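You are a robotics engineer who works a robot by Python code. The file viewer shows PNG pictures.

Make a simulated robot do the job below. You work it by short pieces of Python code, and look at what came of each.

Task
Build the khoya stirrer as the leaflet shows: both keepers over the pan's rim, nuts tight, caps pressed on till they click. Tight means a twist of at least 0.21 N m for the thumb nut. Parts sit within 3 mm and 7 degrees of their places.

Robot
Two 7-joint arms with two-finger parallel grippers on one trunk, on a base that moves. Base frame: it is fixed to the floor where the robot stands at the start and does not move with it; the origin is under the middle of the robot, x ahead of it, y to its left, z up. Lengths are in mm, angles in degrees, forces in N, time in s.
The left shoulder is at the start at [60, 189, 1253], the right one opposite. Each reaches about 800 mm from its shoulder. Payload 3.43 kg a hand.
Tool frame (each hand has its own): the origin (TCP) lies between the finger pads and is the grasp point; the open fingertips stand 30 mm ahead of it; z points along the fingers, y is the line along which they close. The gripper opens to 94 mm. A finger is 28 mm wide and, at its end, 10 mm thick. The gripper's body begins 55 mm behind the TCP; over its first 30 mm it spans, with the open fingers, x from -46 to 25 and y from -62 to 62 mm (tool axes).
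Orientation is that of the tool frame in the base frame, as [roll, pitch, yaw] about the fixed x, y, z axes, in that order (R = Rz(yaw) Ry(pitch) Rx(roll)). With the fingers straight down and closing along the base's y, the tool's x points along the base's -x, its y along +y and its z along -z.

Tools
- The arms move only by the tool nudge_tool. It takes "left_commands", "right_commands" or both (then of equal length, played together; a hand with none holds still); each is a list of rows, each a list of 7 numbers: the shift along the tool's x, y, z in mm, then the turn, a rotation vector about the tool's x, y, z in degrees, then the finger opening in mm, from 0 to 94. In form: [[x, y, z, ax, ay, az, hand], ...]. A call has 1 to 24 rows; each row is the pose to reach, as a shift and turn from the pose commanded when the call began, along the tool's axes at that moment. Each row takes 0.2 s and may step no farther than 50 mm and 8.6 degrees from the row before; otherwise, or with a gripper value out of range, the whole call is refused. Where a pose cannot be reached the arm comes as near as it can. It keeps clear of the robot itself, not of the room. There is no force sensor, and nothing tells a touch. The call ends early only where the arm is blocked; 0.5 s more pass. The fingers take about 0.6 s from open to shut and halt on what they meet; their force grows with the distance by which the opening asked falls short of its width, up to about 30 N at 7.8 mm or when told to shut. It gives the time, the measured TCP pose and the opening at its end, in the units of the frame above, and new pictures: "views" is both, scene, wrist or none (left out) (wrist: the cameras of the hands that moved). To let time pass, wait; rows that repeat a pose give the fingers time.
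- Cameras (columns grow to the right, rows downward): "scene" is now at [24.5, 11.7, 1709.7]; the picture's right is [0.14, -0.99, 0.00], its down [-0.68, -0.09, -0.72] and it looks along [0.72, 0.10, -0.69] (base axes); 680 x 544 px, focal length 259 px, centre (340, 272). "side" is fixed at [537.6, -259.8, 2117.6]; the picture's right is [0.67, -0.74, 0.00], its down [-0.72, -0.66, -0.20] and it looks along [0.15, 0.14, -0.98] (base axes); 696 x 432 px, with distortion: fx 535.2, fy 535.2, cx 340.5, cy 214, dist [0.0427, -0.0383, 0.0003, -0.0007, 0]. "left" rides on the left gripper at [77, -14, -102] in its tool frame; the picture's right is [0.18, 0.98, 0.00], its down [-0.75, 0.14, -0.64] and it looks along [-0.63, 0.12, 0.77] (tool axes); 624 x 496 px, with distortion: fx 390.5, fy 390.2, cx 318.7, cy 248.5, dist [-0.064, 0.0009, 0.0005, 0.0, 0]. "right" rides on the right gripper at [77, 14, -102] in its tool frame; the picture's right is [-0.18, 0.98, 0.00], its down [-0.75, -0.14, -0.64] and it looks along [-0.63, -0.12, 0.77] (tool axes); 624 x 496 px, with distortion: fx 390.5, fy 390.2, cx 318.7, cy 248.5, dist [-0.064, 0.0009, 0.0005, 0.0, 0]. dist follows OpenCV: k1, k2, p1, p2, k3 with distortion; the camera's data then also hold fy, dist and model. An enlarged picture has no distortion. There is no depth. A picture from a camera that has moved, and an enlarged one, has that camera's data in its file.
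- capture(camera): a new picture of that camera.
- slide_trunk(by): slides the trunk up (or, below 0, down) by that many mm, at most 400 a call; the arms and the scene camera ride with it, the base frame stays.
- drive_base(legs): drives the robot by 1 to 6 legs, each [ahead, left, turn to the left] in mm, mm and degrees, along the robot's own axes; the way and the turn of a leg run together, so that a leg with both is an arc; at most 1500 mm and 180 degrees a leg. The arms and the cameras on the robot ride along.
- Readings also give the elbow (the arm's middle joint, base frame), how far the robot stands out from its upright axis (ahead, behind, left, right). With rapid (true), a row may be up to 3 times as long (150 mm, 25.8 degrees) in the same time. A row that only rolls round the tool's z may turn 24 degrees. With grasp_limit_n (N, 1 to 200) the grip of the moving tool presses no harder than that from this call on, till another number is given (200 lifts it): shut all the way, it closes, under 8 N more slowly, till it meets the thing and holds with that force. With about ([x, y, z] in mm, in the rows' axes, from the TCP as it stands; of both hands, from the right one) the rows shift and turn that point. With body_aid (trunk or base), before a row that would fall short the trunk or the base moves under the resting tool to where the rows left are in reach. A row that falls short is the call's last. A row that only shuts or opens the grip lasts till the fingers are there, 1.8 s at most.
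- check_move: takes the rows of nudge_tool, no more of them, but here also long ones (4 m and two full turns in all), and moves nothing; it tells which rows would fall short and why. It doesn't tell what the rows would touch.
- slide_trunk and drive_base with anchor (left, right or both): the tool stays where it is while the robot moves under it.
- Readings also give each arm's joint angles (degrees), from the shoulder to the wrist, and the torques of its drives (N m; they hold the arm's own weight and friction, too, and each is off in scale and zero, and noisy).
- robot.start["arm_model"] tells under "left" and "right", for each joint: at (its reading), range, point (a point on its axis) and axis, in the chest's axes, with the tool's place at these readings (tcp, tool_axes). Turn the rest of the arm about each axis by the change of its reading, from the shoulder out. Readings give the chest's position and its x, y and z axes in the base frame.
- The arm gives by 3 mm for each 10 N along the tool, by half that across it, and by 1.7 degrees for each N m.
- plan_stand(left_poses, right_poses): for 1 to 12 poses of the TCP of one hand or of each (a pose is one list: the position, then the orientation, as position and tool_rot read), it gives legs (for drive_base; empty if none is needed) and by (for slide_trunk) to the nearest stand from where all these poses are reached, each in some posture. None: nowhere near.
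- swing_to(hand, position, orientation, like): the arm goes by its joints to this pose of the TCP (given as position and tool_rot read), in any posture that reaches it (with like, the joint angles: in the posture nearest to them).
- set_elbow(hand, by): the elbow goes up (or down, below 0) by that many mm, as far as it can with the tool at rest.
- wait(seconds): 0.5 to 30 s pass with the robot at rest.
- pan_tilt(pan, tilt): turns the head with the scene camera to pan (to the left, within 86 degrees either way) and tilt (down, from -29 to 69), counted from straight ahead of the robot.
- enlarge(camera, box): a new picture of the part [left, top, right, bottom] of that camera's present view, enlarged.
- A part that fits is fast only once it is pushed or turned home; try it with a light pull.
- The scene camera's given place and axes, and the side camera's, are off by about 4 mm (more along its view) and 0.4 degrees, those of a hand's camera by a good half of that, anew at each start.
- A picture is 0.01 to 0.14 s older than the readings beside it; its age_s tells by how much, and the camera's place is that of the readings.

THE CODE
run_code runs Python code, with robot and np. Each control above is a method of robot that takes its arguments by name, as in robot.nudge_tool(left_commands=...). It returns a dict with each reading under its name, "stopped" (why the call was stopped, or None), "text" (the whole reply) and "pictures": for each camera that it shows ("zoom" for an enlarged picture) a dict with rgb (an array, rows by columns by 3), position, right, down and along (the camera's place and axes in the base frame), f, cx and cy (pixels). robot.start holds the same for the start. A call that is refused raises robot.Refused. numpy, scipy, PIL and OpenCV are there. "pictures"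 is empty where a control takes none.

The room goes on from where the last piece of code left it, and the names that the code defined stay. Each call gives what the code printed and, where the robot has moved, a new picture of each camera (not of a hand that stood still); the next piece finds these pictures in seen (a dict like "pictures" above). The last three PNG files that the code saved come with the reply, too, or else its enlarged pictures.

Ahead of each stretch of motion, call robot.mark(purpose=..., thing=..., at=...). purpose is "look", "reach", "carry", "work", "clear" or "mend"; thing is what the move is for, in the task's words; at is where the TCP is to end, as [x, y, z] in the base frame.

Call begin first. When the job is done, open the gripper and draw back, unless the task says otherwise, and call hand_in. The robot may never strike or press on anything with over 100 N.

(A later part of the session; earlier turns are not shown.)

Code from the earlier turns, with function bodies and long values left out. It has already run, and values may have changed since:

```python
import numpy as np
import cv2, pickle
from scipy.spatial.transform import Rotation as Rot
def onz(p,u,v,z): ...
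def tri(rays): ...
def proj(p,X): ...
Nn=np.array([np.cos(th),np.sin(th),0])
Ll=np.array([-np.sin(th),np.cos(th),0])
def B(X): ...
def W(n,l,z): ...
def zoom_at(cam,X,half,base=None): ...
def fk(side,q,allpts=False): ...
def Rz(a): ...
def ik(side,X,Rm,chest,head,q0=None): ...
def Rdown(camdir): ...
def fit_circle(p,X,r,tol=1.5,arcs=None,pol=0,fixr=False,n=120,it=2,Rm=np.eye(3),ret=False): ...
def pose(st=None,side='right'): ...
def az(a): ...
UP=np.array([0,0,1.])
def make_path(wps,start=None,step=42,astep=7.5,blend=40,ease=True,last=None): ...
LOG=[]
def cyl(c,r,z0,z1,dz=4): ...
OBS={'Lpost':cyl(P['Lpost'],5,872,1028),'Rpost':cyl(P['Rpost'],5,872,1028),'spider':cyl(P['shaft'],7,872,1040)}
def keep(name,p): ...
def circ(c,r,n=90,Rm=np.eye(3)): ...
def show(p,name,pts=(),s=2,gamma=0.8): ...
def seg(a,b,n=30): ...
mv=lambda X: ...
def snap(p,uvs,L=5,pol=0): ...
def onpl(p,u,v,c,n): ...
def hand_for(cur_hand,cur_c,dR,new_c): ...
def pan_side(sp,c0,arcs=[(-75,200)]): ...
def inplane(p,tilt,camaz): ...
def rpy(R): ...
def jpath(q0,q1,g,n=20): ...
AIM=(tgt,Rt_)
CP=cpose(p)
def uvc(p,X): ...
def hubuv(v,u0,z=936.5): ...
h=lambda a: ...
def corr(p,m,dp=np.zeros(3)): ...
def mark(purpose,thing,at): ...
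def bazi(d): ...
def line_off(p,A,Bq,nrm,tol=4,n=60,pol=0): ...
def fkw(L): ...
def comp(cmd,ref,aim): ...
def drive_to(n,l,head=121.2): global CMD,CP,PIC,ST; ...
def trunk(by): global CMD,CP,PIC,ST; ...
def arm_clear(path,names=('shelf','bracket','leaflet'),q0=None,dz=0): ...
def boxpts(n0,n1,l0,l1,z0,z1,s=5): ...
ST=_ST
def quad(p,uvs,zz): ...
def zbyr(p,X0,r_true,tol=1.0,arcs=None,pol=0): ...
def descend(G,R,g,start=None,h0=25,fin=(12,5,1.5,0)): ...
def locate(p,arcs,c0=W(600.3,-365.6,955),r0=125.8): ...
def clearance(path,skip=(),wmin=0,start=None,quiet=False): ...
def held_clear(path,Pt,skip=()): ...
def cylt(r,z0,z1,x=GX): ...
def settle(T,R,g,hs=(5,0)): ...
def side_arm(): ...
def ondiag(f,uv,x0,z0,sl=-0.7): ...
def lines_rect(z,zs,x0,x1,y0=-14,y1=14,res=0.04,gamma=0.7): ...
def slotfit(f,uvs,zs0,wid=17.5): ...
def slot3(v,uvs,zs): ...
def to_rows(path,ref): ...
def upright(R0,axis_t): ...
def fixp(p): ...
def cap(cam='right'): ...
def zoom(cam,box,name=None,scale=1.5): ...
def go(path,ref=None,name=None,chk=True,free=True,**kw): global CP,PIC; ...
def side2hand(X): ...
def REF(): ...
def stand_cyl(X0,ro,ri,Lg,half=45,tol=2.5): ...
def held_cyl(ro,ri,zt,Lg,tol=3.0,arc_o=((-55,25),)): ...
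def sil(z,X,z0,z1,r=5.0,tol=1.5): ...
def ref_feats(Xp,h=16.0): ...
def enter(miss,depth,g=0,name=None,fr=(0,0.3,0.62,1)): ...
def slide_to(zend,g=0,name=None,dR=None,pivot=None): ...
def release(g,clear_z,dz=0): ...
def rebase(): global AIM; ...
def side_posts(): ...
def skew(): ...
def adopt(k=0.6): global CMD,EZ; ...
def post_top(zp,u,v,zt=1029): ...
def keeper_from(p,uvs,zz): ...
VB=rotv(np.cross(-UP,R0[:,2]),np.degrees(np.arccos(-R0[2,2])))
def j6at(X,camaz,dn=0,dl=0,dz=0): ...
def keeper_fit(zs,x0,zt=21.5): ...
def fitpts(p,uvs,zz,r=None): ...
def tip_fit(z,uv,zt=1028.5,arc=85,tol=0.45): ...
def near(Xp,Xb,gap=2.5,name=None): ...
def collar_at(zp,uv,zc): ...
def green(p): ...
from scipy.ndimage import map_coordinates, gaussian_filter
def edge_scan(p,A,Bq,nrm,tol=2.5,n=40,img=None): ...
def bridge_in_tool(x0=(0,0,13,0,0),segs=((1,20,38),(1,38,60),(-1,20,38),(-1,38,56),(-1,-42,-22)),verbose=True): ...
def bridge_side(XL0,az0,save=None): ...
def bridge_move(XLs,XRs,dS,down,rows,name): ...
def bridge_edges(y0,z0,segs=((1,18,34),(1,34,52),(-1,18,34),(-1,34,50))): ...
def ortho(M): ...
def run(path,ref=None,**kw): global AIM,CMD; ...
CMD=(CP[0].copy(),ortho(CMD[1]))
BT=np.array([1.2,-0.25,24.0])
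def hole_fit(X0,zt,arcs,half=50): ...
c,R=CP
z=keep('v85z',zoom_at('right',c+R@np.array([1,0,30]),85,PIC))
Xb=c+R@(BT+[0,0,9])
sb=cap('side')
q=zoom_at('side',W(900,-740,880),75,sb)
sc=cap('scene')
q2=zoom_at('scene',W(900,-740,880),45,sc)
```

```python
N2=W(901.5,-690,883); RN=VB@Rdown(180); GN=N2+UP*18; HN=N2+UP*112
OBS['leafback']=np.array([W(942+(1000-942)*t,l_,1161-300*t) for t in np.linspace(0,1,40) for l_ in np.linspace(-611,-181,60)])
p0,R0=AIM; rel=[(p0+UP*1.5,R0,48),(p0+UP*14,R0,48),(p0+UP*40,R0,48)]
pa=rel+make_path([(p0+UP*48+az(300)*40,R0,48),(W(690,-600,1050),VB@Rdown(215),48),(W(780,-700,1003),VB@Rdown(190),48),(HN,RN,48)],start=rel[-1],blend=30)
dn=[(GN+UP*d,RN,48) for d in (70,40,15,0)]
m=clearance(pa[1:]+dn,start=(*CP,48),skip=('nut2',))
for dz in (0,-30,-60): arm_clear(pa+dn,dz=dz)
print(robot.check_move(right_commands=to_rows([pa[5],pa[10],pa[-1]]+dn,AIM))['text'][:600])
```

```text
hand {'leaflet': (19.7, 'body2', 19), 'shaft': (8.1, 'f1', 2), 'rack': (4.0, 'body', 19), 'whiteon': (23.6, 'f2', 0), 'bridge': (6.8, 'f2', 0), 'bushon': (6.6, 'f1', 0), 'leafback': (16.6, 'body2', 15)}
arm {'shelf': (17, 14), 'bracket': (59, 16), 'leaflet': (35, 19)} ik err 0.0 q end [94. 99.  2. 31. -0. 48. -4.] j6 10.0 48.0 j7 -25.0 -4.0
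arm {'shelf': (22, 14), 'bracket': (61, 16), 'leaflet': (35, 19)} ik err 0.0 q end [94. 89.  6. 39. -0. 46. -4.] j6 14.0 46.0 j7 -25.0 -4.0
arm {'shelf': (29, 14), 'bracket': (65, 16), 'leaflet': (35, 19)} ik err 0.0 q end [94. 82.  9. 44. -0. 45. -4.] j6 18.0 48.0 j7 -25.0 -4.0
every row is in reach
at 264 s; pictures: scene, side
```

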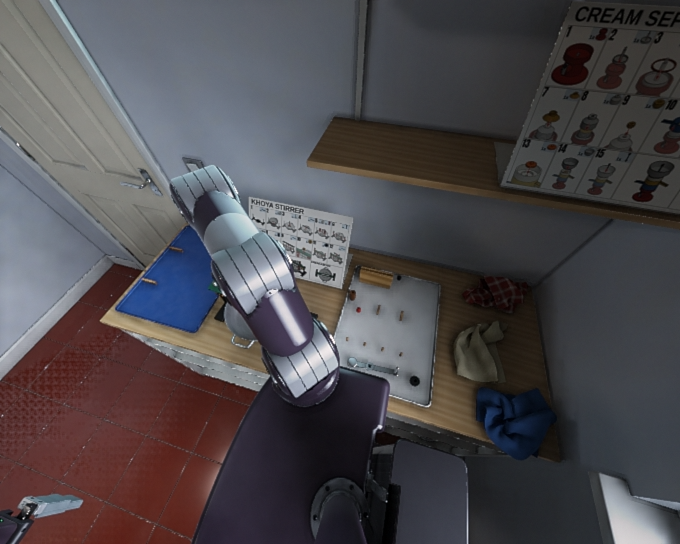

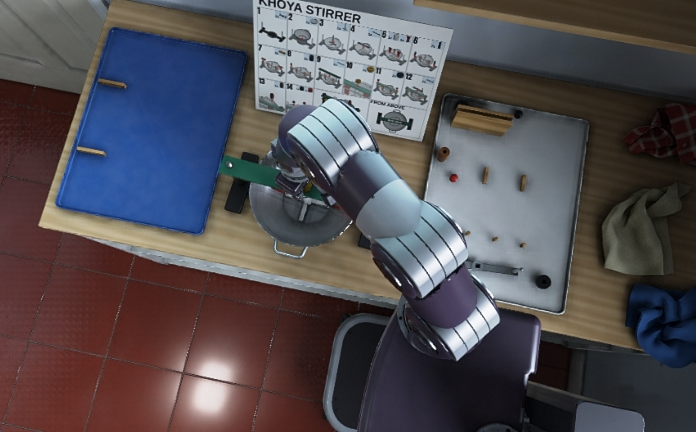

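```python
from scipy.spatial import cKDTree
TS=cKDTree(np.vstack([OBS['shelf'],OBS['bracket']]))
def shelf_gap(X,R,dz=0,dB=np.zeros(3),q0=None):
    ch=np.array(ST['chest position'])+UP*dz+dB; hd=ST['robot x, y, heading'][2]
    q,e=ik('right',X,R,ch,hd,np.array([94,62,18,66,0,35,-4.]) if q0 is None else q0)
    _,_,pts=fk('right',q,True); pts=ch+pts@Rz(hd).T
    S=np.vstack([seg(pts[3],pts[4],5),seg(pts[4],pts[5],8),seg(pts[5],pts[6],3)]); rad=np.r_[[58]*5,np.linspace(55,45,8),[48]*3]
    d=TS.query(S)[0]-rad; return round(float(d.min())),int(d.argmin()),q,pts
for dz in (0,-60,-120):
    print('trunk',dz)
    for zz in (1000,985,960,930): print(zz,[shelf_gap(W(n,-695,zz),RN,dz)[:2] for n in (740,780,820,850,880,902)])
g=shelf_gap(W(850,-695,990),RN); print(g[2].round(),[B(p).round() for p in g[3]])
# past poses near the shelf
for L_ in LOG:
    X=B(np.array(L_['right_position']))
    if X[0]>800 and X[1]<-520: print(L_['time'],X.round(),L_['chest position'][2],B(np.array(L_['right_elbow'])).round(),L_['right_joint angles'])
```

```text
trunk 0
1000 [(43, 4), (29, 4), (18, 4), (15, 4), (19, 4), (28, 4)]
985 [(46, 4), (33, 4), (26, 4), (26, 4), (31, 3), (40, 3)]
960 [(55, 3), (46, 3), (41, 3), (43, 3), (51, 3), (63, 3)]
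930 [(66, 2), (60, 2), (60, 2), (65, 2), (77, 2), (93, 2)]
trunk -60
1000 [(60, 4), (44, 4), (32, 4), (27, 4), (29, 4), (36, 4)]
985 [(61, 4), (47, 4), (38, 4), (36, 4), (40, 4), (48, 4)]
960 [(67, 4), (57, 4), (52, 4), (52, 3), (57, 3), (66, 3)]
930 [(77, 3), (70, 3), (68, 2), (71, 2), (79, 2), (91, 2)]
trunk -120
1000 [(82, 4), (64, 4), (50, 4), (45, 4), (45, 4), (50, 4)]
985 [(82, 4), (66, 4), (55, 4), (51, 4), (54, 4), (60, 4)]
960 [(85, 4), (73, 4), (66, 4), (65, 4), (70, 4), (78, 3)]
930 [(94, 3), (85, 3), (82, 3), (83, 3), (90, 3), (100, 3)]
[95. 64. 18. 65. -0. 33. -5.] [array([ 372., -649., 1249.]), array([ 372., -649., 1349.]), array([ 515., -663., 1418.]), array([ 676., -678., 1404.]), array([ 751., -686., 1350.]), array([ 850., -695., 1195.]), array([ 850., -695., 1125.])]
57.2 [ 864. -865.  963.] 1299.9 [ 657. -778. 1324.] [113.3, 84.4, -9.5, 57.0, 0.2, 47.7, -113.7]
59.2 [ 862. -861.  896.] 1299.9 [ 658. -776. 1256.] [113.0, 96.1, -9.1, 45.3, 0.2, 47.7, -111.8]
90.1 [ 862. -774. 1018.] 1298.5 [ 653. -721. 1391.] [103.9, 59.8, 13.6, 62.2, 0.3, 44.2, -103.3]
91.8 [ 860. -772.  979.] 1298.5 [ 658. -723. 1368.] [103.9, 64.0, 14.5, 60.2, 0.3, 41.1, -102.8]
93.9 [ 859. -771. 1065.] 1298.5 [ 637. -714. 1426.] [103.8, 53.0, 13.4, 66.0, 0.2, 47.5, -102.7]
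107.8 [ 861. -703. 1012.] 1299.7 [ 657. -680. 1396.] [96.2, 56.6, 17.5, 64.4, 0.0, 41.5, -94.9]
109.1 [ 861. -701.  980.] 1299.7 [ 663. -677. 1378.] [96.1, 60.6, 18.0, 62.1, 0.3, 39.0, -95.0]
at 264 s; pictures: none, as the robot has not moved
```

```python
print('past pose by model',shelf_gap(W(859,-771,1065),RN,-50)[:2])
V=W(730,-670,1039); HN=N2.copy(); HN[2]=989
pa=rel+make_path([(p0+UP*48+az(300)*40,R0,48),(W(680,-570,1065),VB@Rdown(205),48),(V,RN,48)],start=rel[-1],blend=30)
m=clearance(pa[1:],start=(*CP,48)); arm_clear(pa)
mark('reach','thumb nut',GN); go(pa,ref=AIM,name='v86')
trunk(-50)
pa=make_path([(HN,RN,48)],start=(*REF(),48)); m=clearance(pa); arm_clear(pa)
assert m>4
go(pa,ref=REF(),name='v87')
z=keep('v87z',zoom_at('right',N2,70,PIC)); show(z,'a.png',[circ(N2,16),circ(N2,5.3)],2,0.5)
zz=zoom_at('side',W(600,-365,1000),105); show(zz,'b.png',[],2)
```

```text
past pose by model (6, 6)
hand {'shaft': (8.1, 'f1', 2), 'whiteon': (23.6, 'f2', 0), 'bridge': (6.8, 'f2', 0), 'bushon': (6.6, 'f1', 0)}
arm {'shelf': (53, 13), 'bracket': (102, 12), 'leaflet': (167, 13)} ik err 0.0 q end [93. 37. 33. 95. -0. 15. -3.] j6 11.0 20.0 j7 -19.0 -3.0
t 267.1 at [ 731.17 -667.1  1039.19] off aim [1.17 2.9  0.19] e [ 1.49 -0.52  1.58] tcp-cmd [0.26 0.15 0.05] rot [-0.06  0.15 -0.34] w 48.0 
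 q [93.1, 36.6, 33.8, 94.9, -0.1, 14.8, -3.3] tq [0.4, -11.35, -8.05, -3.3, -0.06, -0.07, -0.03]
trunk None 1298.9 hand [ 731.59 -668.12  989.4 ]
hand {'leaflet': (14.6, 'body', 3), 'rack': (7.0, 'f2', 4), 'leafback': (15.2, 'body2', 4)}
arm {'shelf': (30, 3), 'bracket': (64, 4), 'leaflet': (42, 5)} ik err 0.0 q end [94. 68. 10. 55. -0. 46. -4.] j6 17.0 46.0 j7 -4.0 -3.0
t 269.9 at [ 900.38 -689.65  989.54] off aim [-1.12  0.35  0.54] e [ 0.36 -0.16  2.66] tcp-cmd [-0.41 -0.66  0.65] rot [-0.19  0.07  0.05] w 48.0 
 q [94.5, 67.5, 10.7, 55.5, 0.1, 46.3, -4.4] tq [-0.03, -16.02, -9.96, -5.76, -0.06, -0.01, -0.05]
at 270 s; pictures: scene, right, left, side, a.png, b.png
```

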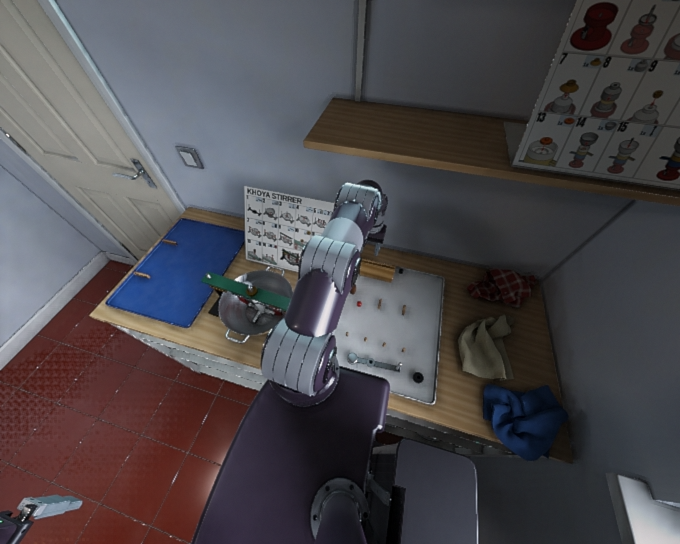

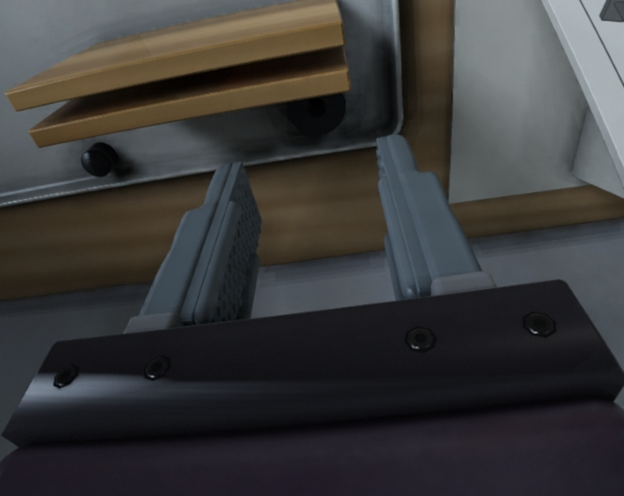

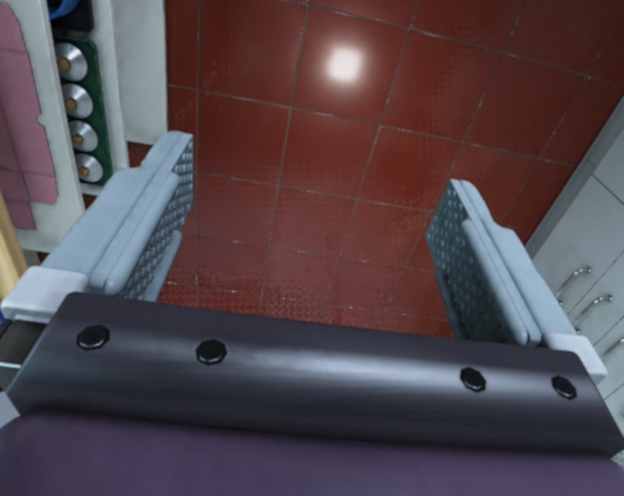

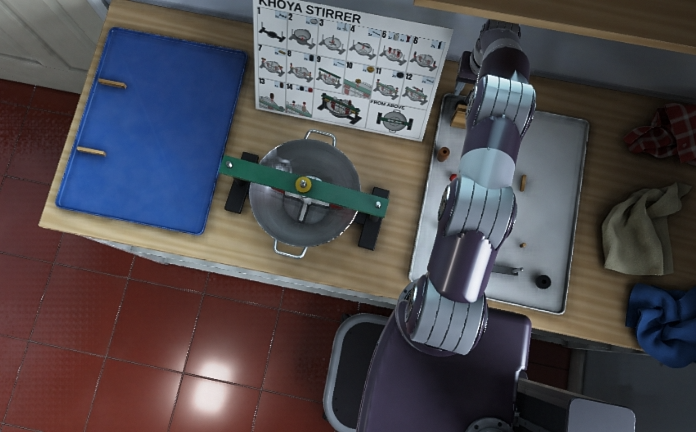

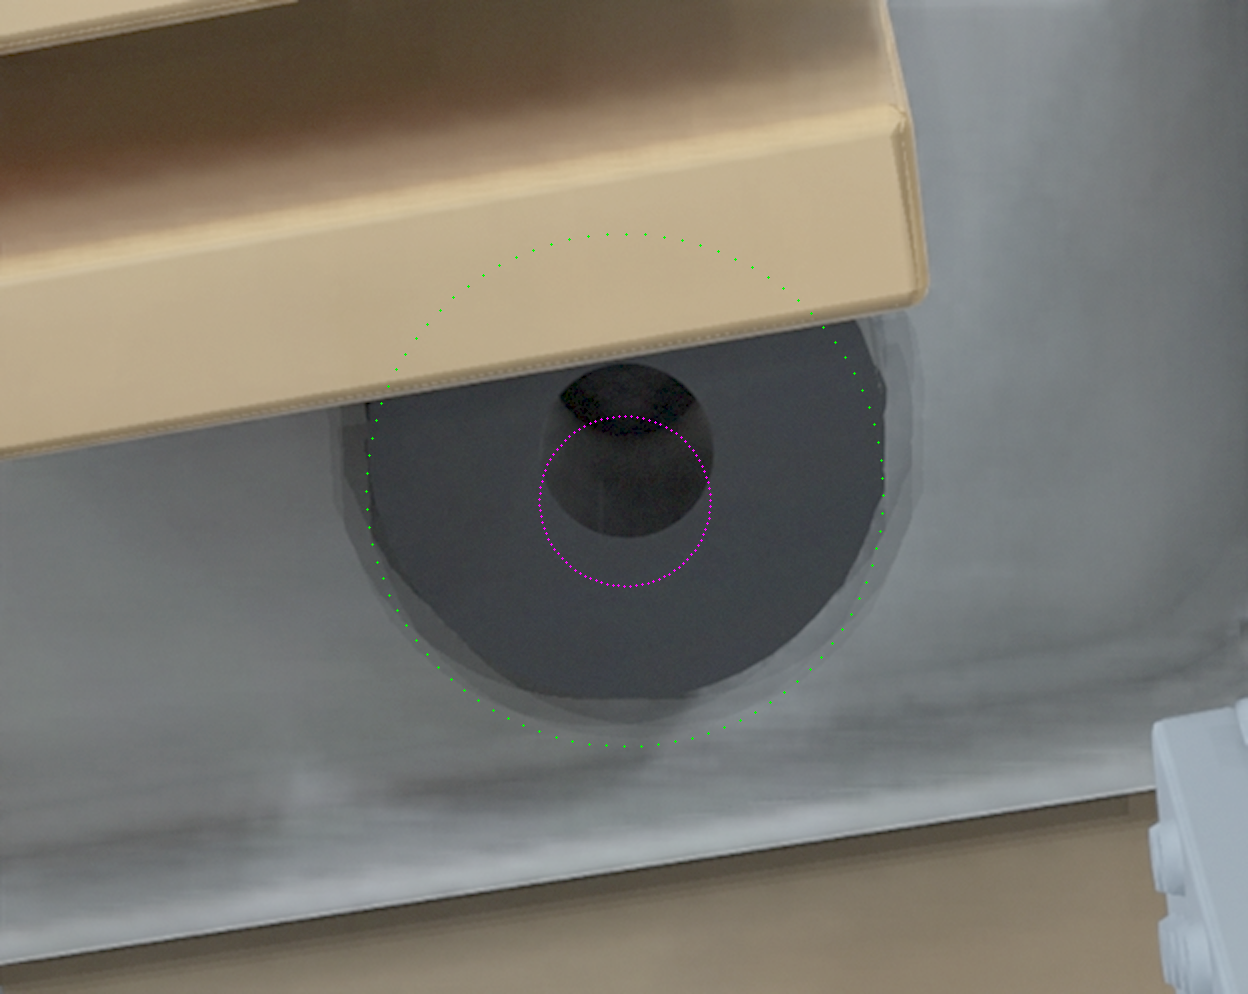

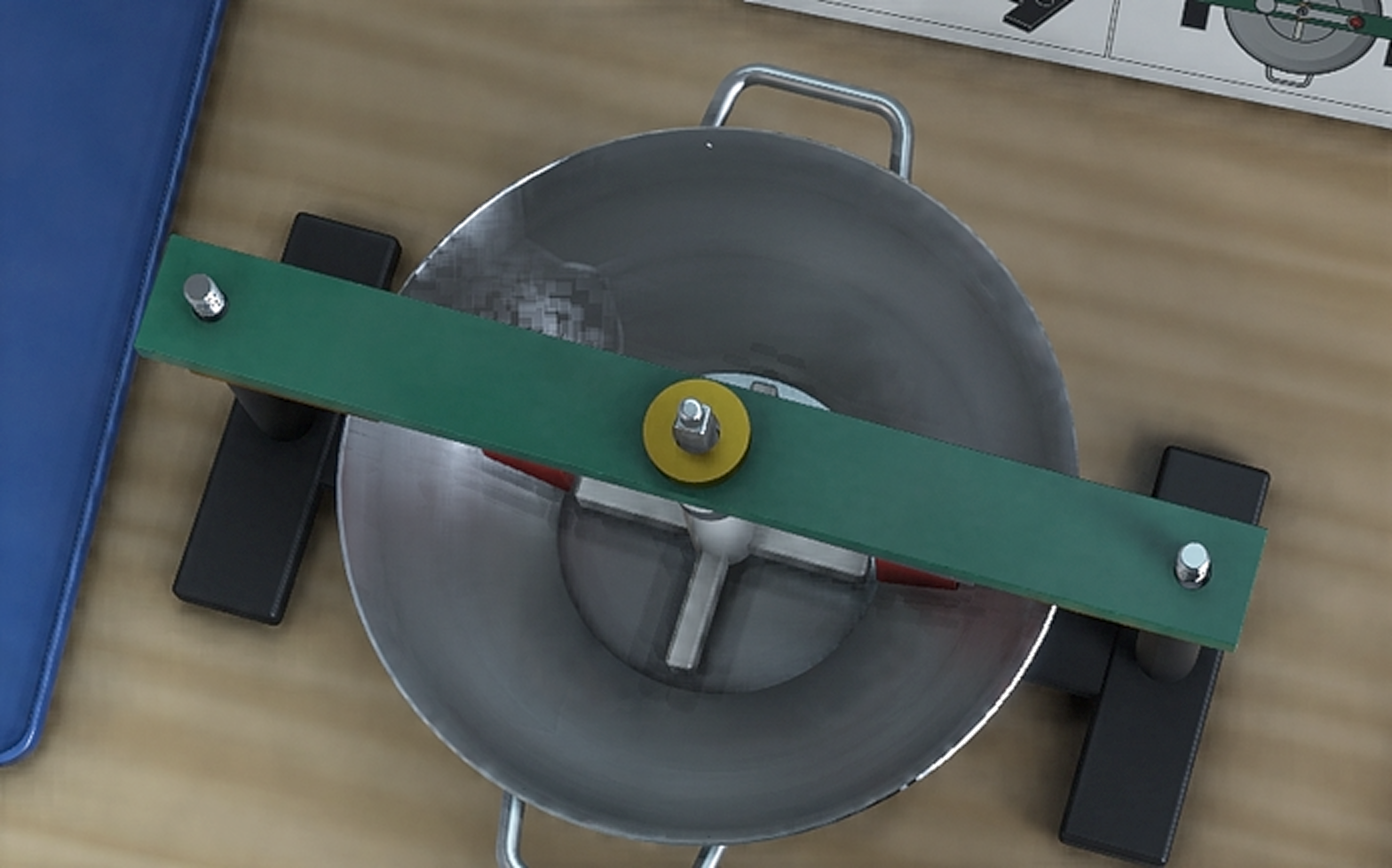

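```python
Xi,ri,e=fit_circle(z,onz(z,*h((628,450)),883),5.3,0.6,it=3); print('bore',B(Xi),ri,e)
Xo,ro,e,pts=fit_circle(z,Xi,16,1.2,arcs=[(-95,95)],it=2,ret=True); rr=np.linalg.norm((pts-Xi)[:,:2],axis=1); print('outer',B(Xo),ro,rr.min(),rr.max())
o_=z['position']; Xl,_,e=fitpts(z,[(562,399),(585,424),(628,437),(670,425),(694,403)],865,ri); d=Xl-o_; print('length',883-tri([(o_,d/np.linalg.norm(d)),(Xi,UP)])[0][2],e)
for zt in (944,946.5,949): print(zt,'rack back',[B(onz(PIC,u,v,zt)).round(1) for u,v in ((349,91),(38,148))],[B(onz(z,*h(uv),zt)).round(1) for uv in ((922,300),(0,461))])
zk=zoom_at('right',onz(PIC,100,160,880),30,PIC); show(zk,'a.png',[],2,0.45); keep('v87k',zk)
zn=zoom_at('side',W(510,-939,872),16); show(zn,'b.png',[],2,0.45)
```

```text
bore [ 898.43 -689.31  883.  ] 5.338714022197916 0.008667975277814044
outer [ 898.3  -689.45  883.  ] 16.053827121201493 15.837291481441039 16.751021604528415
length 17.40661393819346 0.06094916724758814
944 rack back [array([ 872.9, -671.8,  944. ]), array([ 869.9, -801.9,  944. ])] [array([ 872.9, -671.5,  944. ]), array([ 872.2, -711.8,  944. ])]
946.5 rack back [array([ 872.1, -671.9,  946.5]), array([ 869.1, -799.8,  946.5])] [array([ 872.1, -671.5,  946.5]), array([ 871.4, -711.1,  946.5])]
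949 rack back [array([ 871.3, -671.9,  949. ]), array([ 868.3, -797.6,  949. ])] [array([ 871.2, -671.6,  949. ]), array([ 870.5, -710.5,  949. ])]
at 270 s; pictures: a.png, b.png
```

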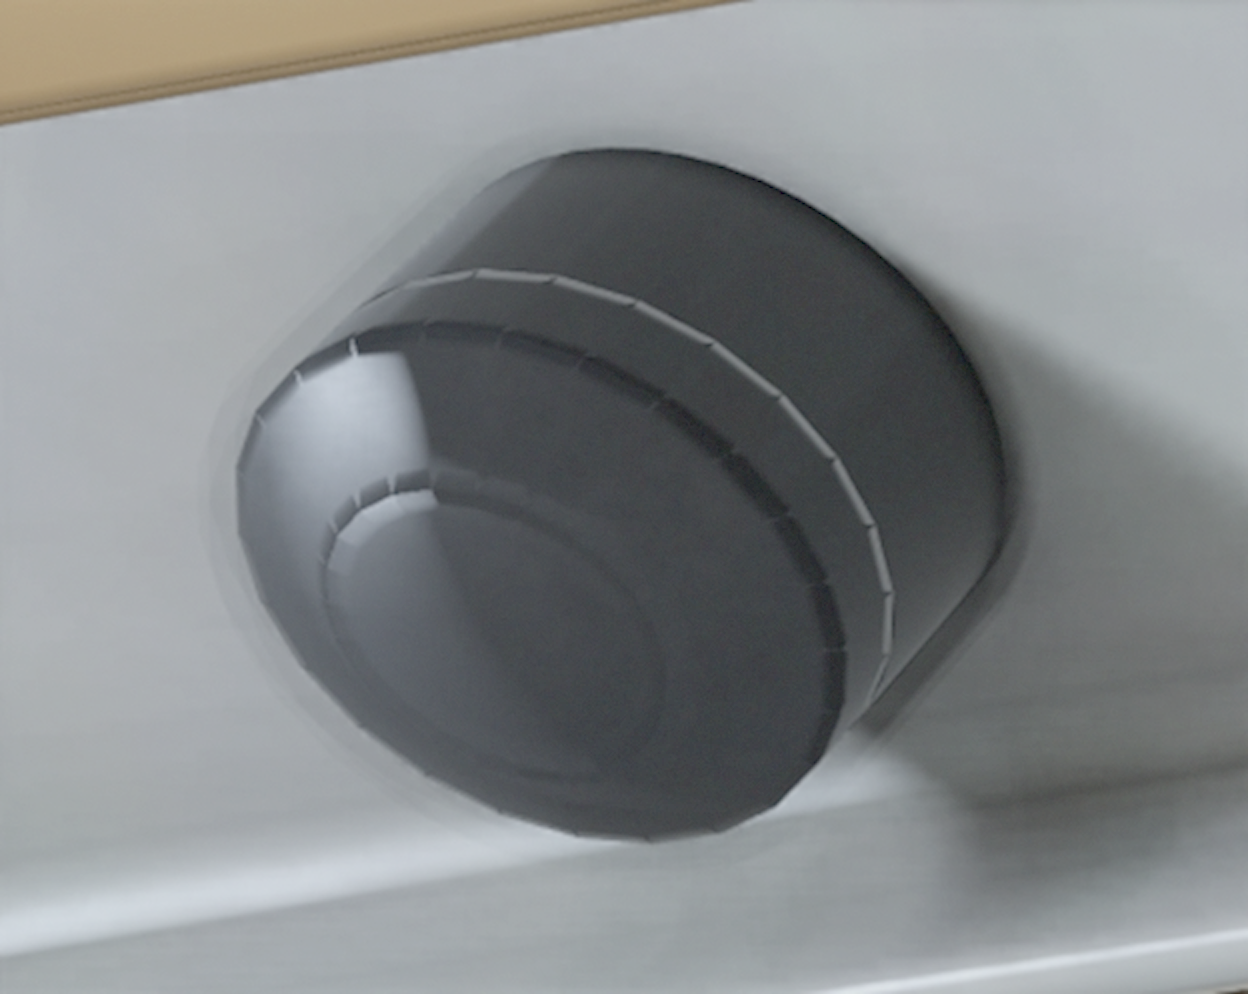

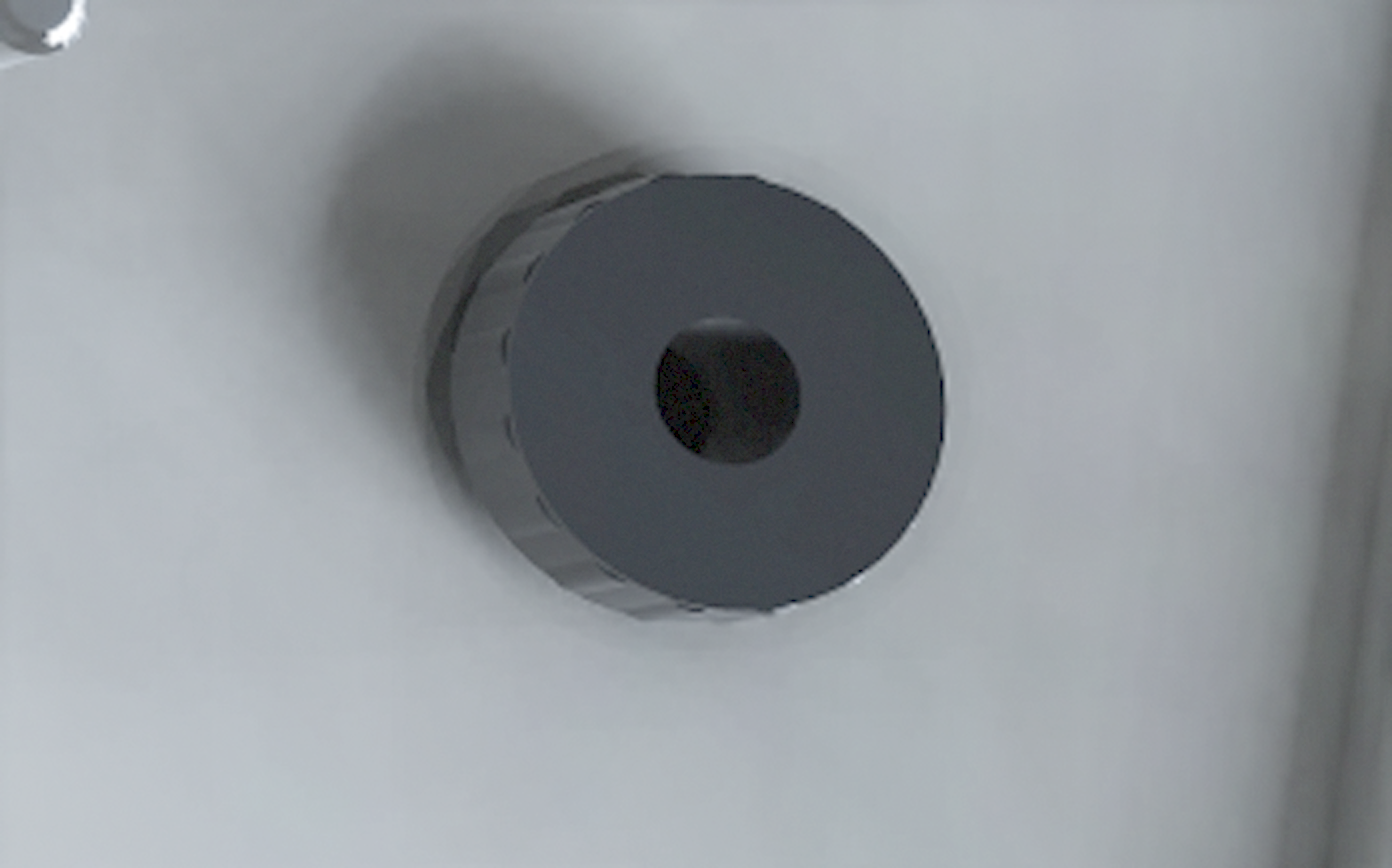

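```python
OBS['rack']=boxpts(849,872.5,-801,-671.5,866,947,3); del OBS['nut2']
N2=W(898.4,-689.35,883); GN=N2+UP*18; RN=CMD[1]
print(np.degrees(Rot.from_matrix((VB@Rdown(180)).T@RN).as_rotvec()))
RN=VB@Rdown(180)
pick=descend(GN,RN,46,h0=25)+[(GN,RN,0)]
LPm=W(612.3,-199,1028.5); T=LPm+UP*(36+7); RL=VB@Rdown(45)
carry=make_path([(np.r_[GN[:2],1003],RN,0),(W(760,-680,1000),VB@Rdown(205),0),(W(690,-540,1088),VB@Rdown(265),0),(W(672,-390,1102),VB@Rdown(325),0),(W(630,-250,1100),VB@Rdown(20),0),(T+UP*26,RL,0),(T,RL,0)],start=(GN,RN,0),blend=18,astep=8.3)
NP=cylt(16.7,18,36,0)
m1=clearance(pick); m2=clearance(carry,wmin=33,start=(GN,RN,33)); m3=held_clear(carry,NP); arm_clear(pick+carry); print(len(carry))
for p,R_,g in carry[:8]: print(B(p),round(bazi(R_[:,0]),1))
```

```text
[ 0.  0. -0.]
hand {'leaflet': (19.0, 'body2', 6), 'rack': (9.0, 'body', 6), 'leafback': (16.4, 'body2', 2)}
hand {'Lpost': (16.5, 'f1', 31), 'leaflet': (10.5, 'body2', 3), 'rack': (8.8, 'f1', 2), 'leafback': (13.8, 'body2', 2)}
held {'Lpost': (12.1, 31), 'rack': (4.3, 2), 'bridge': (26.0, 31)}
arm {'shelf': (22, 11), 'bracket': (60, 10), 'leaflet': (34, 4)} ik err 0.0 q end [  28.   53.   12.   67.   -0.   48. -163.] j6 19.0 50.0 j7 -163.0 -4.0
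32
[ 898.4  -689.35  923.6 ] -180.0
[ 898.4  -689.35  964.68] -180.0
[ 888.41 -688.67 1001.5 ] -178.2
[ 847.54 -685.91 1001.9 ] -170.8
[ 806.55 -683.14 1001.01] -163.4
[ 766.71 -679.32 1000.89] -155.8
[ 751.48 -662.96 1010.71] -147.7
[ 742.01 -644.01 1022.62] -139.6
at 270 s; pictures: none, as the robot has not moved
```

```python
lift=[(GN+UP*14+Nn*1,RN,0),(GN+UP*48+Nn*3,RN,0),(GN+UP*80+Nn*3,RN,0),(W(897,-692,995),RN,0)]
carry=lift+make_path([(W(810,-698,995),VB@Rdown(184),0),(W(745,-685,1000),VB@Rdown(205),0),(W(690,-540,1088),VB@Rdown(265),0),(W(672,-390,1102),VB@Rdown(325),0),(W(630,-250,1100),VB@Rdown(20),0),(T+UP*26,RL,0),(T,RL,0)],start=lift[-1],blend=20,astep=8.3)
m2=clearance(carry,wmin=33,start=(GN,RN,33)); m3=held_clear(carry,NP); arm_clear(pick+carry); print(len(carry))
assert min(m2,m3)>7
run(pick,ref=REF(),views='none',quiet=True); print(ST['right_grip_width'],ST['stopped'],B(pose()[0]-GN))
assert 29<ST['right_grip_width']<34.5
mark('carry','thumb nut',np.r_[T[:2],1046])
go(carry,ref=AIM,name='v88')
c,R=CP; z=keep('v88z',zoom_at('right',c+R@np.array([2,0,38]),90,PIC)); show(z,'a.png',[circ(c+R@[0,0,18],16)],2,0.6)
```

```text
hand {'Lpost': (16.5, 'f1', 34), 'leaflet': (19.1, 'body2', 0), 'rack': (12.1, 'f1', 0), 'leafback': (16.3, 'body2', 1)}
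held {'Lpost': (12.1, 34), 'rack': (10.3, 0), 'bridge': (26.0, 34)}
arm {'shelf': (28, 13), 'bracket': (64, 11), 'leaflet': (34, 4)} ik err 0.0 q end [  28.   53.   12.   67.   -0.   48. -163.] j6 17.0 50.0 j7 -163.0 -4.0
35
29.0 None [ 1.16  0.88 -2.2 ]
Traceback (most recent call last):
  File "code182", line 6, in <module>
    assert 29<ST['right_grip_width']<34.5
           ^^^^^^^^^^^^^^^^^^^^^^^^^^^^^^
AssertionError
at 272 s; pictures: scene, right, side
```

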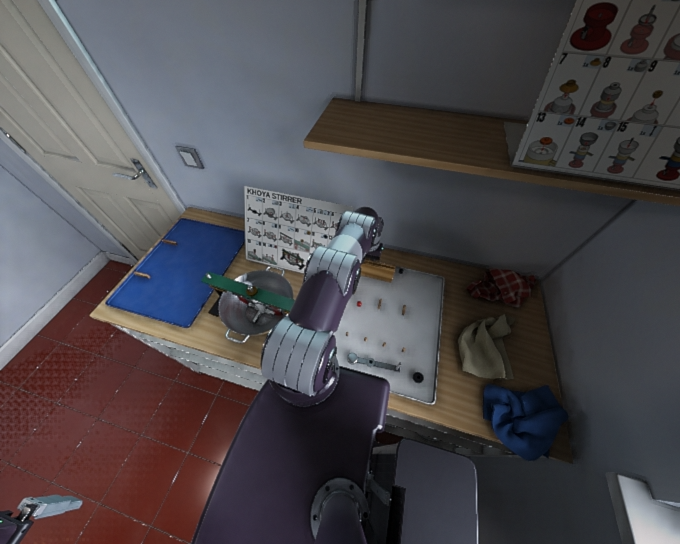

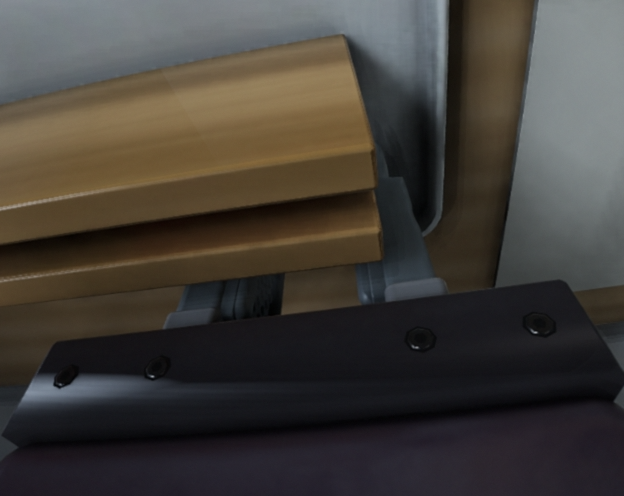

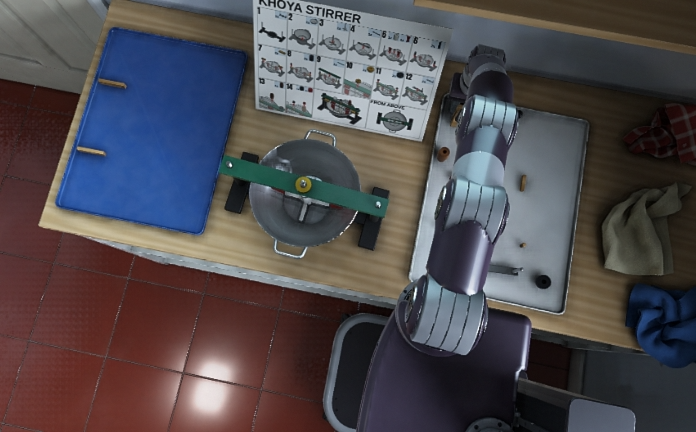

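```python
mark('carry','thumb nut',np.r_[T[:2],1046])
go(carry,ref=AIM,name='v88')
c,R=CP; z=keep('v88z',zoom_at('right',c+R@np.array([2,0,38]),90,PIC)); show(z,'a.png',[circ(c+R@[0,0,18],16)],2,0.6)
```

```text
t 280.0 at [ 610.42 -198.56 1070.95] off aim [-1.88  0.44 -0.55] e [-1.52  0.28  1.56] tcp-cmd [-0.77  1.49  0.98] rot [-0.11  0.05 -0.18] w 29.0 
 q [27.9, 51.5, 14.5, 65.8, -0.1, 48.1, -162.9] tq [-0.13, -15.39, -10.25, -6.14, -0.06, -0.06, -0.02]
at 280 s; pictures: scene, right, side, a.png
```

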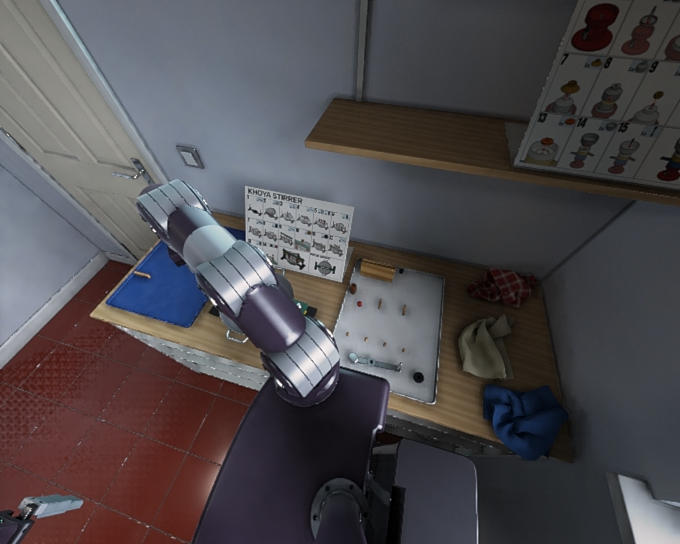

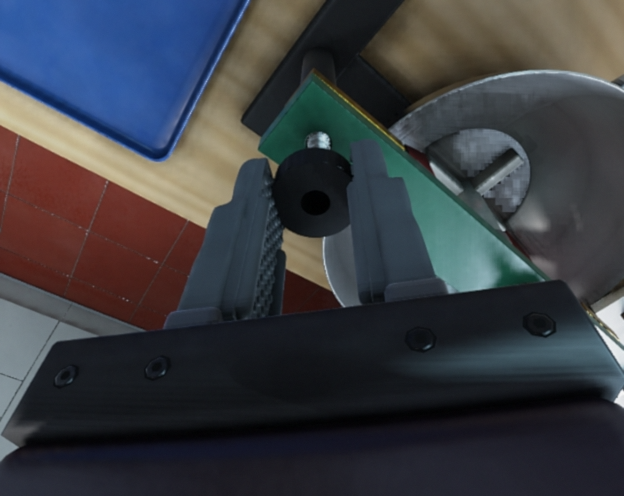

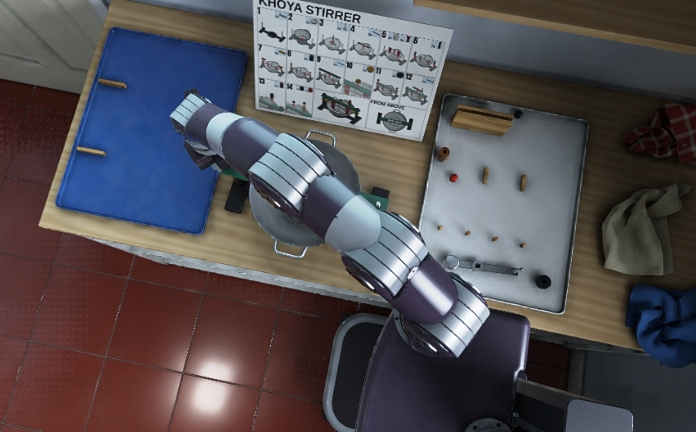

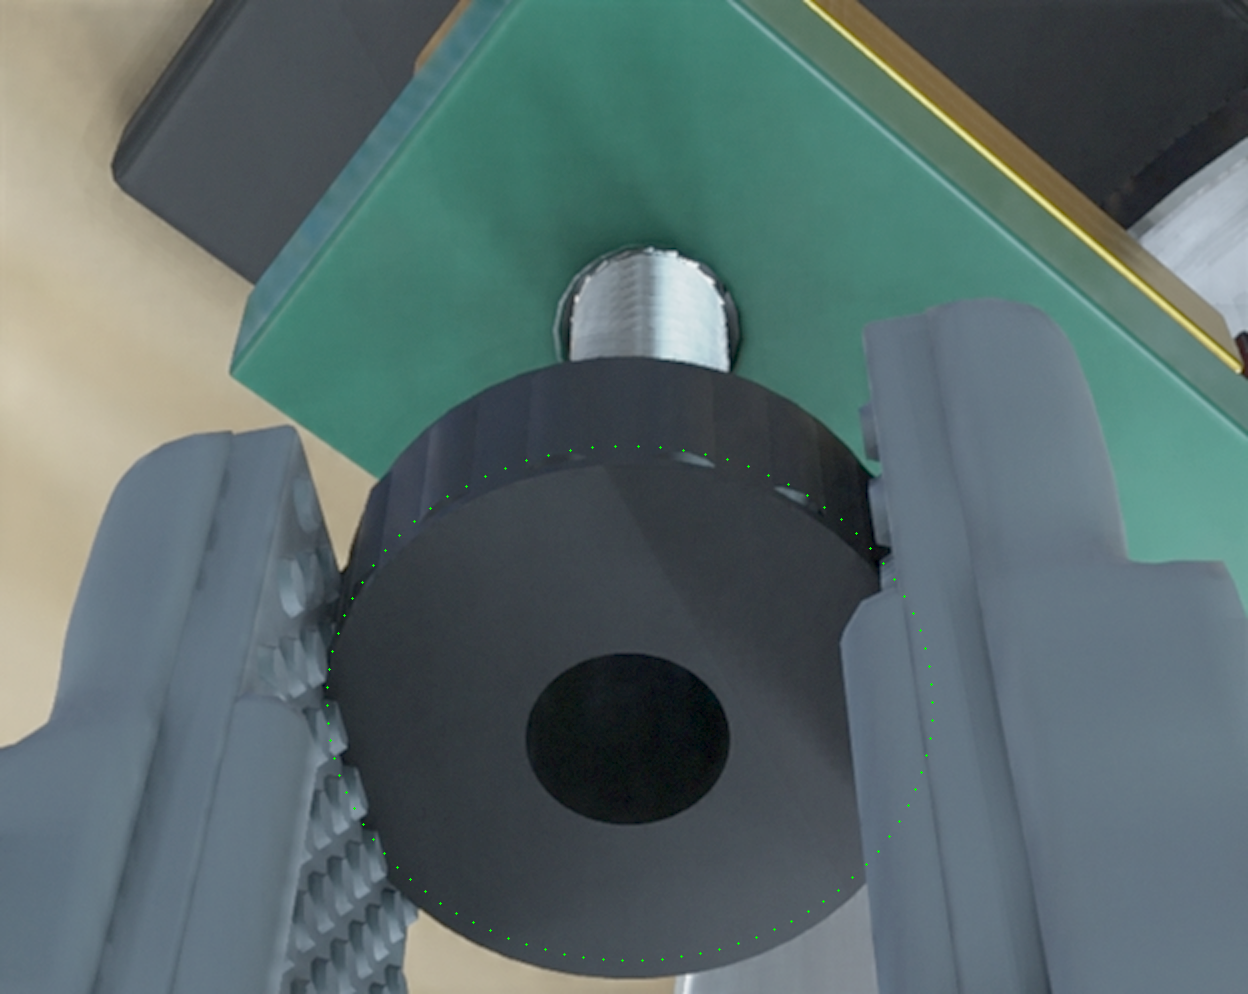

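```python
def nut_in_tool(zt=17.5,x0=-0.8,save=None):
    c,R=CP; ca=bazi(R[:,0]); X0=c+R@np.array([x0,0,zt]); q=zoom_at('right',X0,52,PIC)
    Xi,ri,e=fit_circle(q,X0,5.33,2.2,it=3,pol=0); Xi,ri,e=fit_circle(q,Xi,5.33,0.4,it=2)
    Xo,ro,e2,pts=fit_circle(q,Xi,16,0.6,arcs=[(ca+180-60,ca+180+40),(ca-35,ca+35)],it=2,ret=True); o=q['position']
    a=R.T@(o+(Xi-o)*5.33/ri-c); b=R.T@(o+(Xi-o)*16/ro-c)
    print('nut by bore',a.round(2),round(ri,3),round(e,3),'by rim',b.round(2),round(ro,2),round(e2,3),'conc',(R.T@(Xo-Xi)).round(2))
    if save: show(q,save,[circ(Xi,ri),circ(Xo,ro)],2,0.5)
    return a,b
a,b=nut_in_tool(save='a.png')
Xc,e1,e2,zp=collar_at(z,(648,249),1012.5); print('collar',B(Xc),e1,e2,R.T@(Xc-c))
ca=bazi(R[:,0]); Xc2,_,e=fit_circle(zp,Xc,5.0,0.5,arcs=[(ca-60,ca+60)],fixr=True,it=3); print(B(Xc2),e,R.T@(Xc2-c))
show(zp,'b.png',[circ(Xc2,5)],2,0.8)
```

```text
nut by bore [ 0.41 -0.01 15.52] 5.42 0.005 by rim [-0.34 -0.16 16.69] 16.11 0.01 conc [0.01 0.01 0.  ]
collar [ 613.88 -197.17 1012.5 ] 0.1105976582300956 0.5975763880649284 [ 3.35  1.34 58.45]
[ 613.98 -197.44 1012.5 ] 0.04352025699890616 [ 3.23  1.6  58.45]
at 280 s; pictures: a.png, b.png
```

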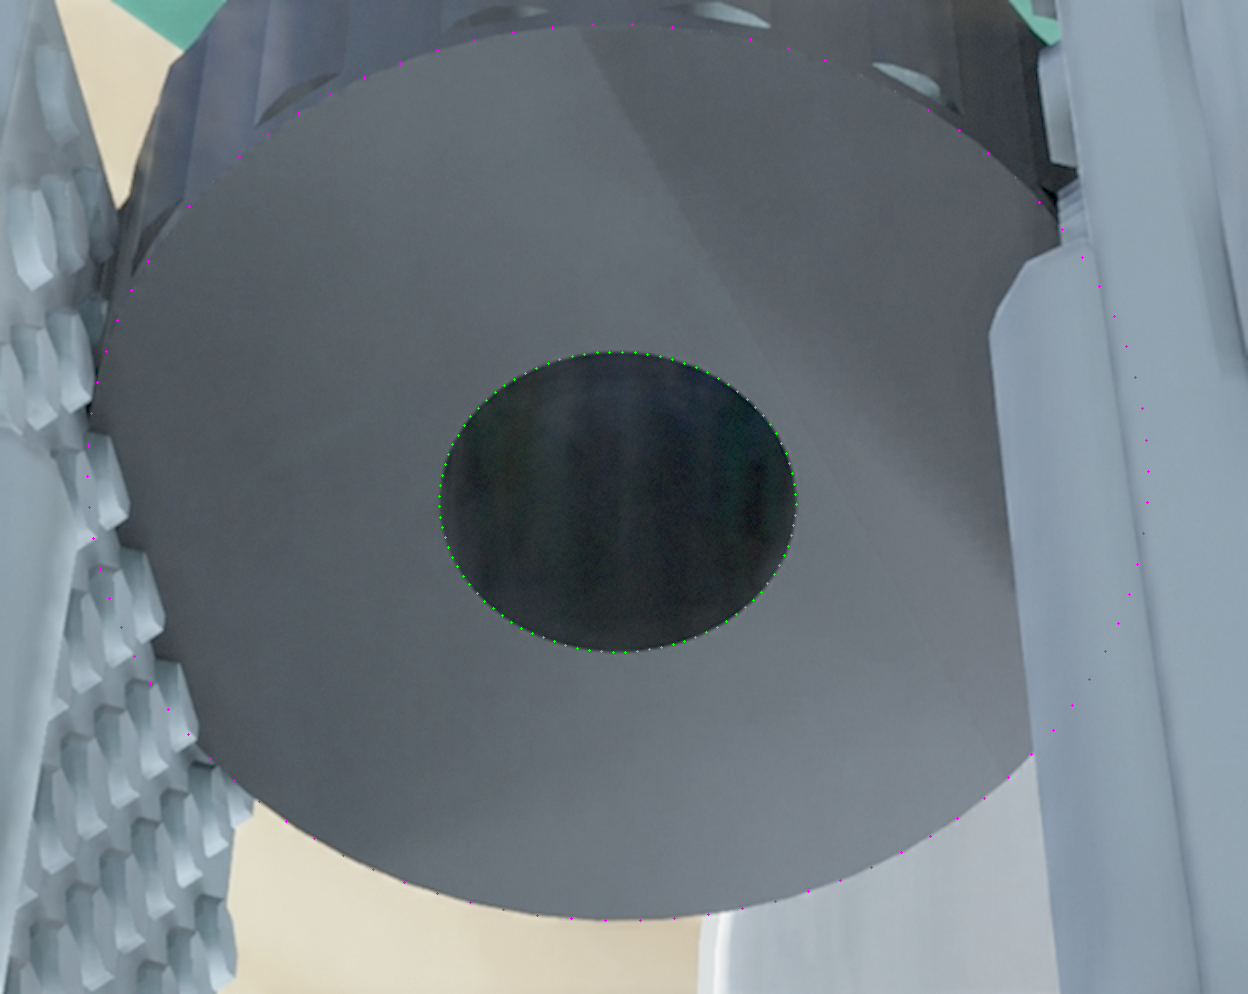

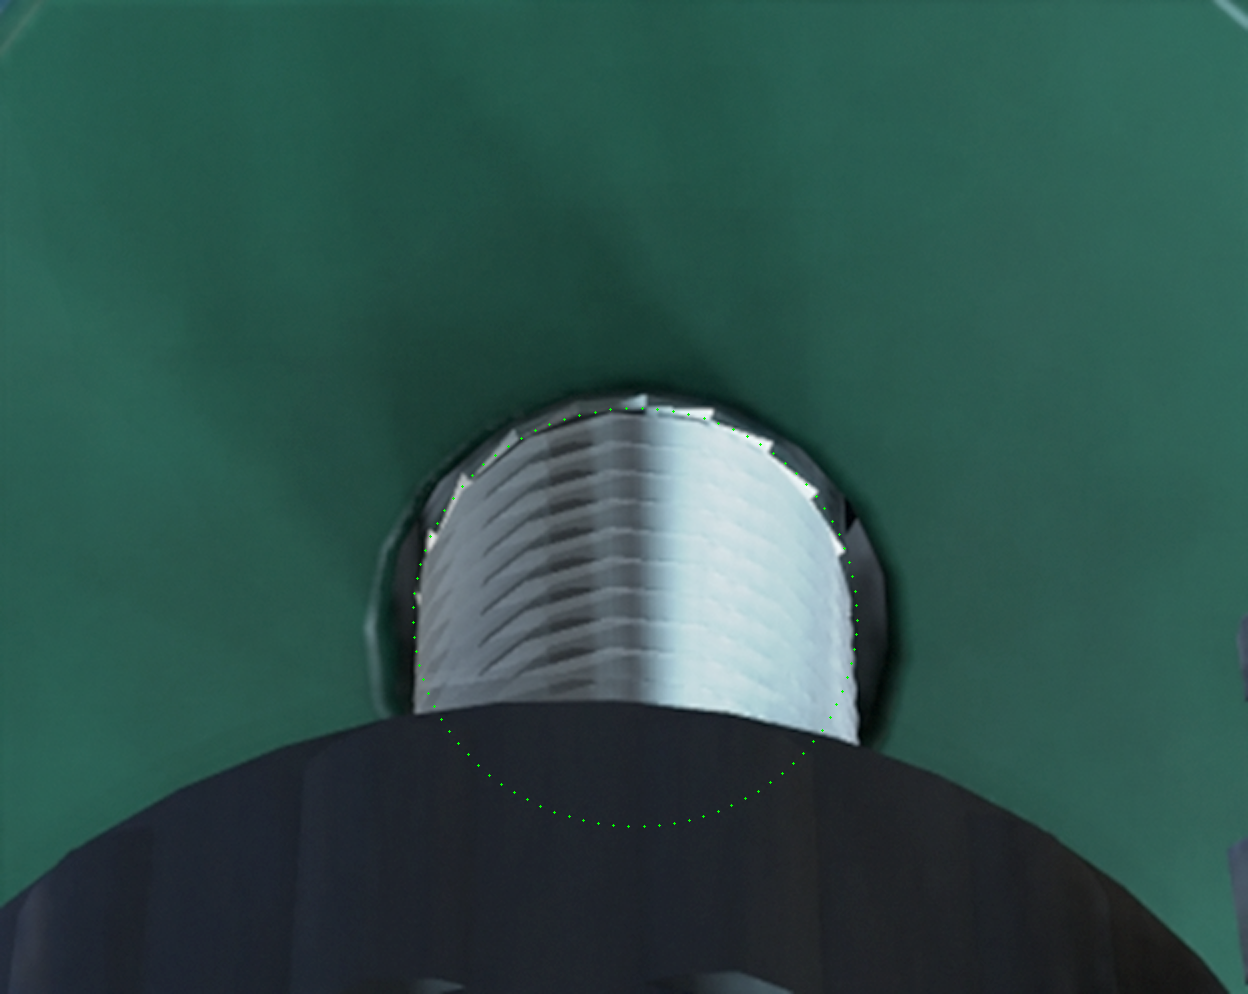

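```python
NT=np.array([-0.2,-0.15,16.5]); NL=17.8
def flat(p,X0,half=34,res=0.08):
    g=np.arange(-half,half,res); A,Bq=np.meshgrid(g,g); Pw=X0+np.outer(A.ravel(),Nn)+np.outer(Bq.ravel(),Ll); uv=proj(p,Pw).astype(np.float32)
    im=cv2.remap(p['rgb'],uv[:,0].reshape(A.shape),uv[:,1].reshape(A.shape),cv2.INTER_CUBIC); return im,g
def end_edges(X0,sgn,zt=1009.5,tol=2.5,name=None):
    """the bright top edges of the bridge's end round the post at X0; sgn=+1 left post; returns their offsets"""
    X0=np.r_[X0[:2],zt]; u=az(85.6)*sgn; s=az(-4.4); cam=PIC['position']-X0; sd=np.sign(cam@s); out=[]
    for A,Bq,nr in ((X0+u*19.7+s*sd*17,X0+u*19.7-s*sd*8,u),(X0+s*sd*19.7+u*17,X0+s*sd*19.7-u*8,s*sd)):
        q=zoom_at('right',(A+Bq)/2,52,PIC); g=gaussian_filter(q['rgb'].astype(float).sum(2),0.8); ts=np.linspace(-tol,tol,201); prof=[]
        for t in np.linspace(0,1,30):
            uv=proj(q,A+t*(Bq-A)+np.outer(ts,nr)); prof.append(map_coordinates(g,[uv[:,1],uv[:,0]],order=1))
        pr=np.median(prof,0); rid=gaussian_filter(pr,2)-gaussian_filter(pr,14); k=rid[15:-15].argmax()+15; out.append(nr*ts[k]); print('  ridge',round(ts[k],2),round(rid[k],1))
    return X0+out[0]+out[1]
Xp=np.r_[Xc2[:2],1028.5]; E0=end_edges(Xp,1); DE=Xp-E0; print(B(DE))
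zc=zoom_at('right',np.r_[Xp[:2],1009.5]+az(85.6)*20,85,PIC); show(zc,'a.png',[np.array([E0+az(85.6)*19.7+az(-4.4)*t for t in np.linspace(-19.7,19.7,21)])],2,0.8)
Xb=c+R@(NT+[0,0,NL]); print('miss',B(Xp-Xb))
```

```text
ridge 1.2 16.9
  ridge 1.38 198.2
[-1.46 -1.09 19.  ]
miss [ 3.72  1.18 -8.15]
at 280 s; pictures: a.png
```

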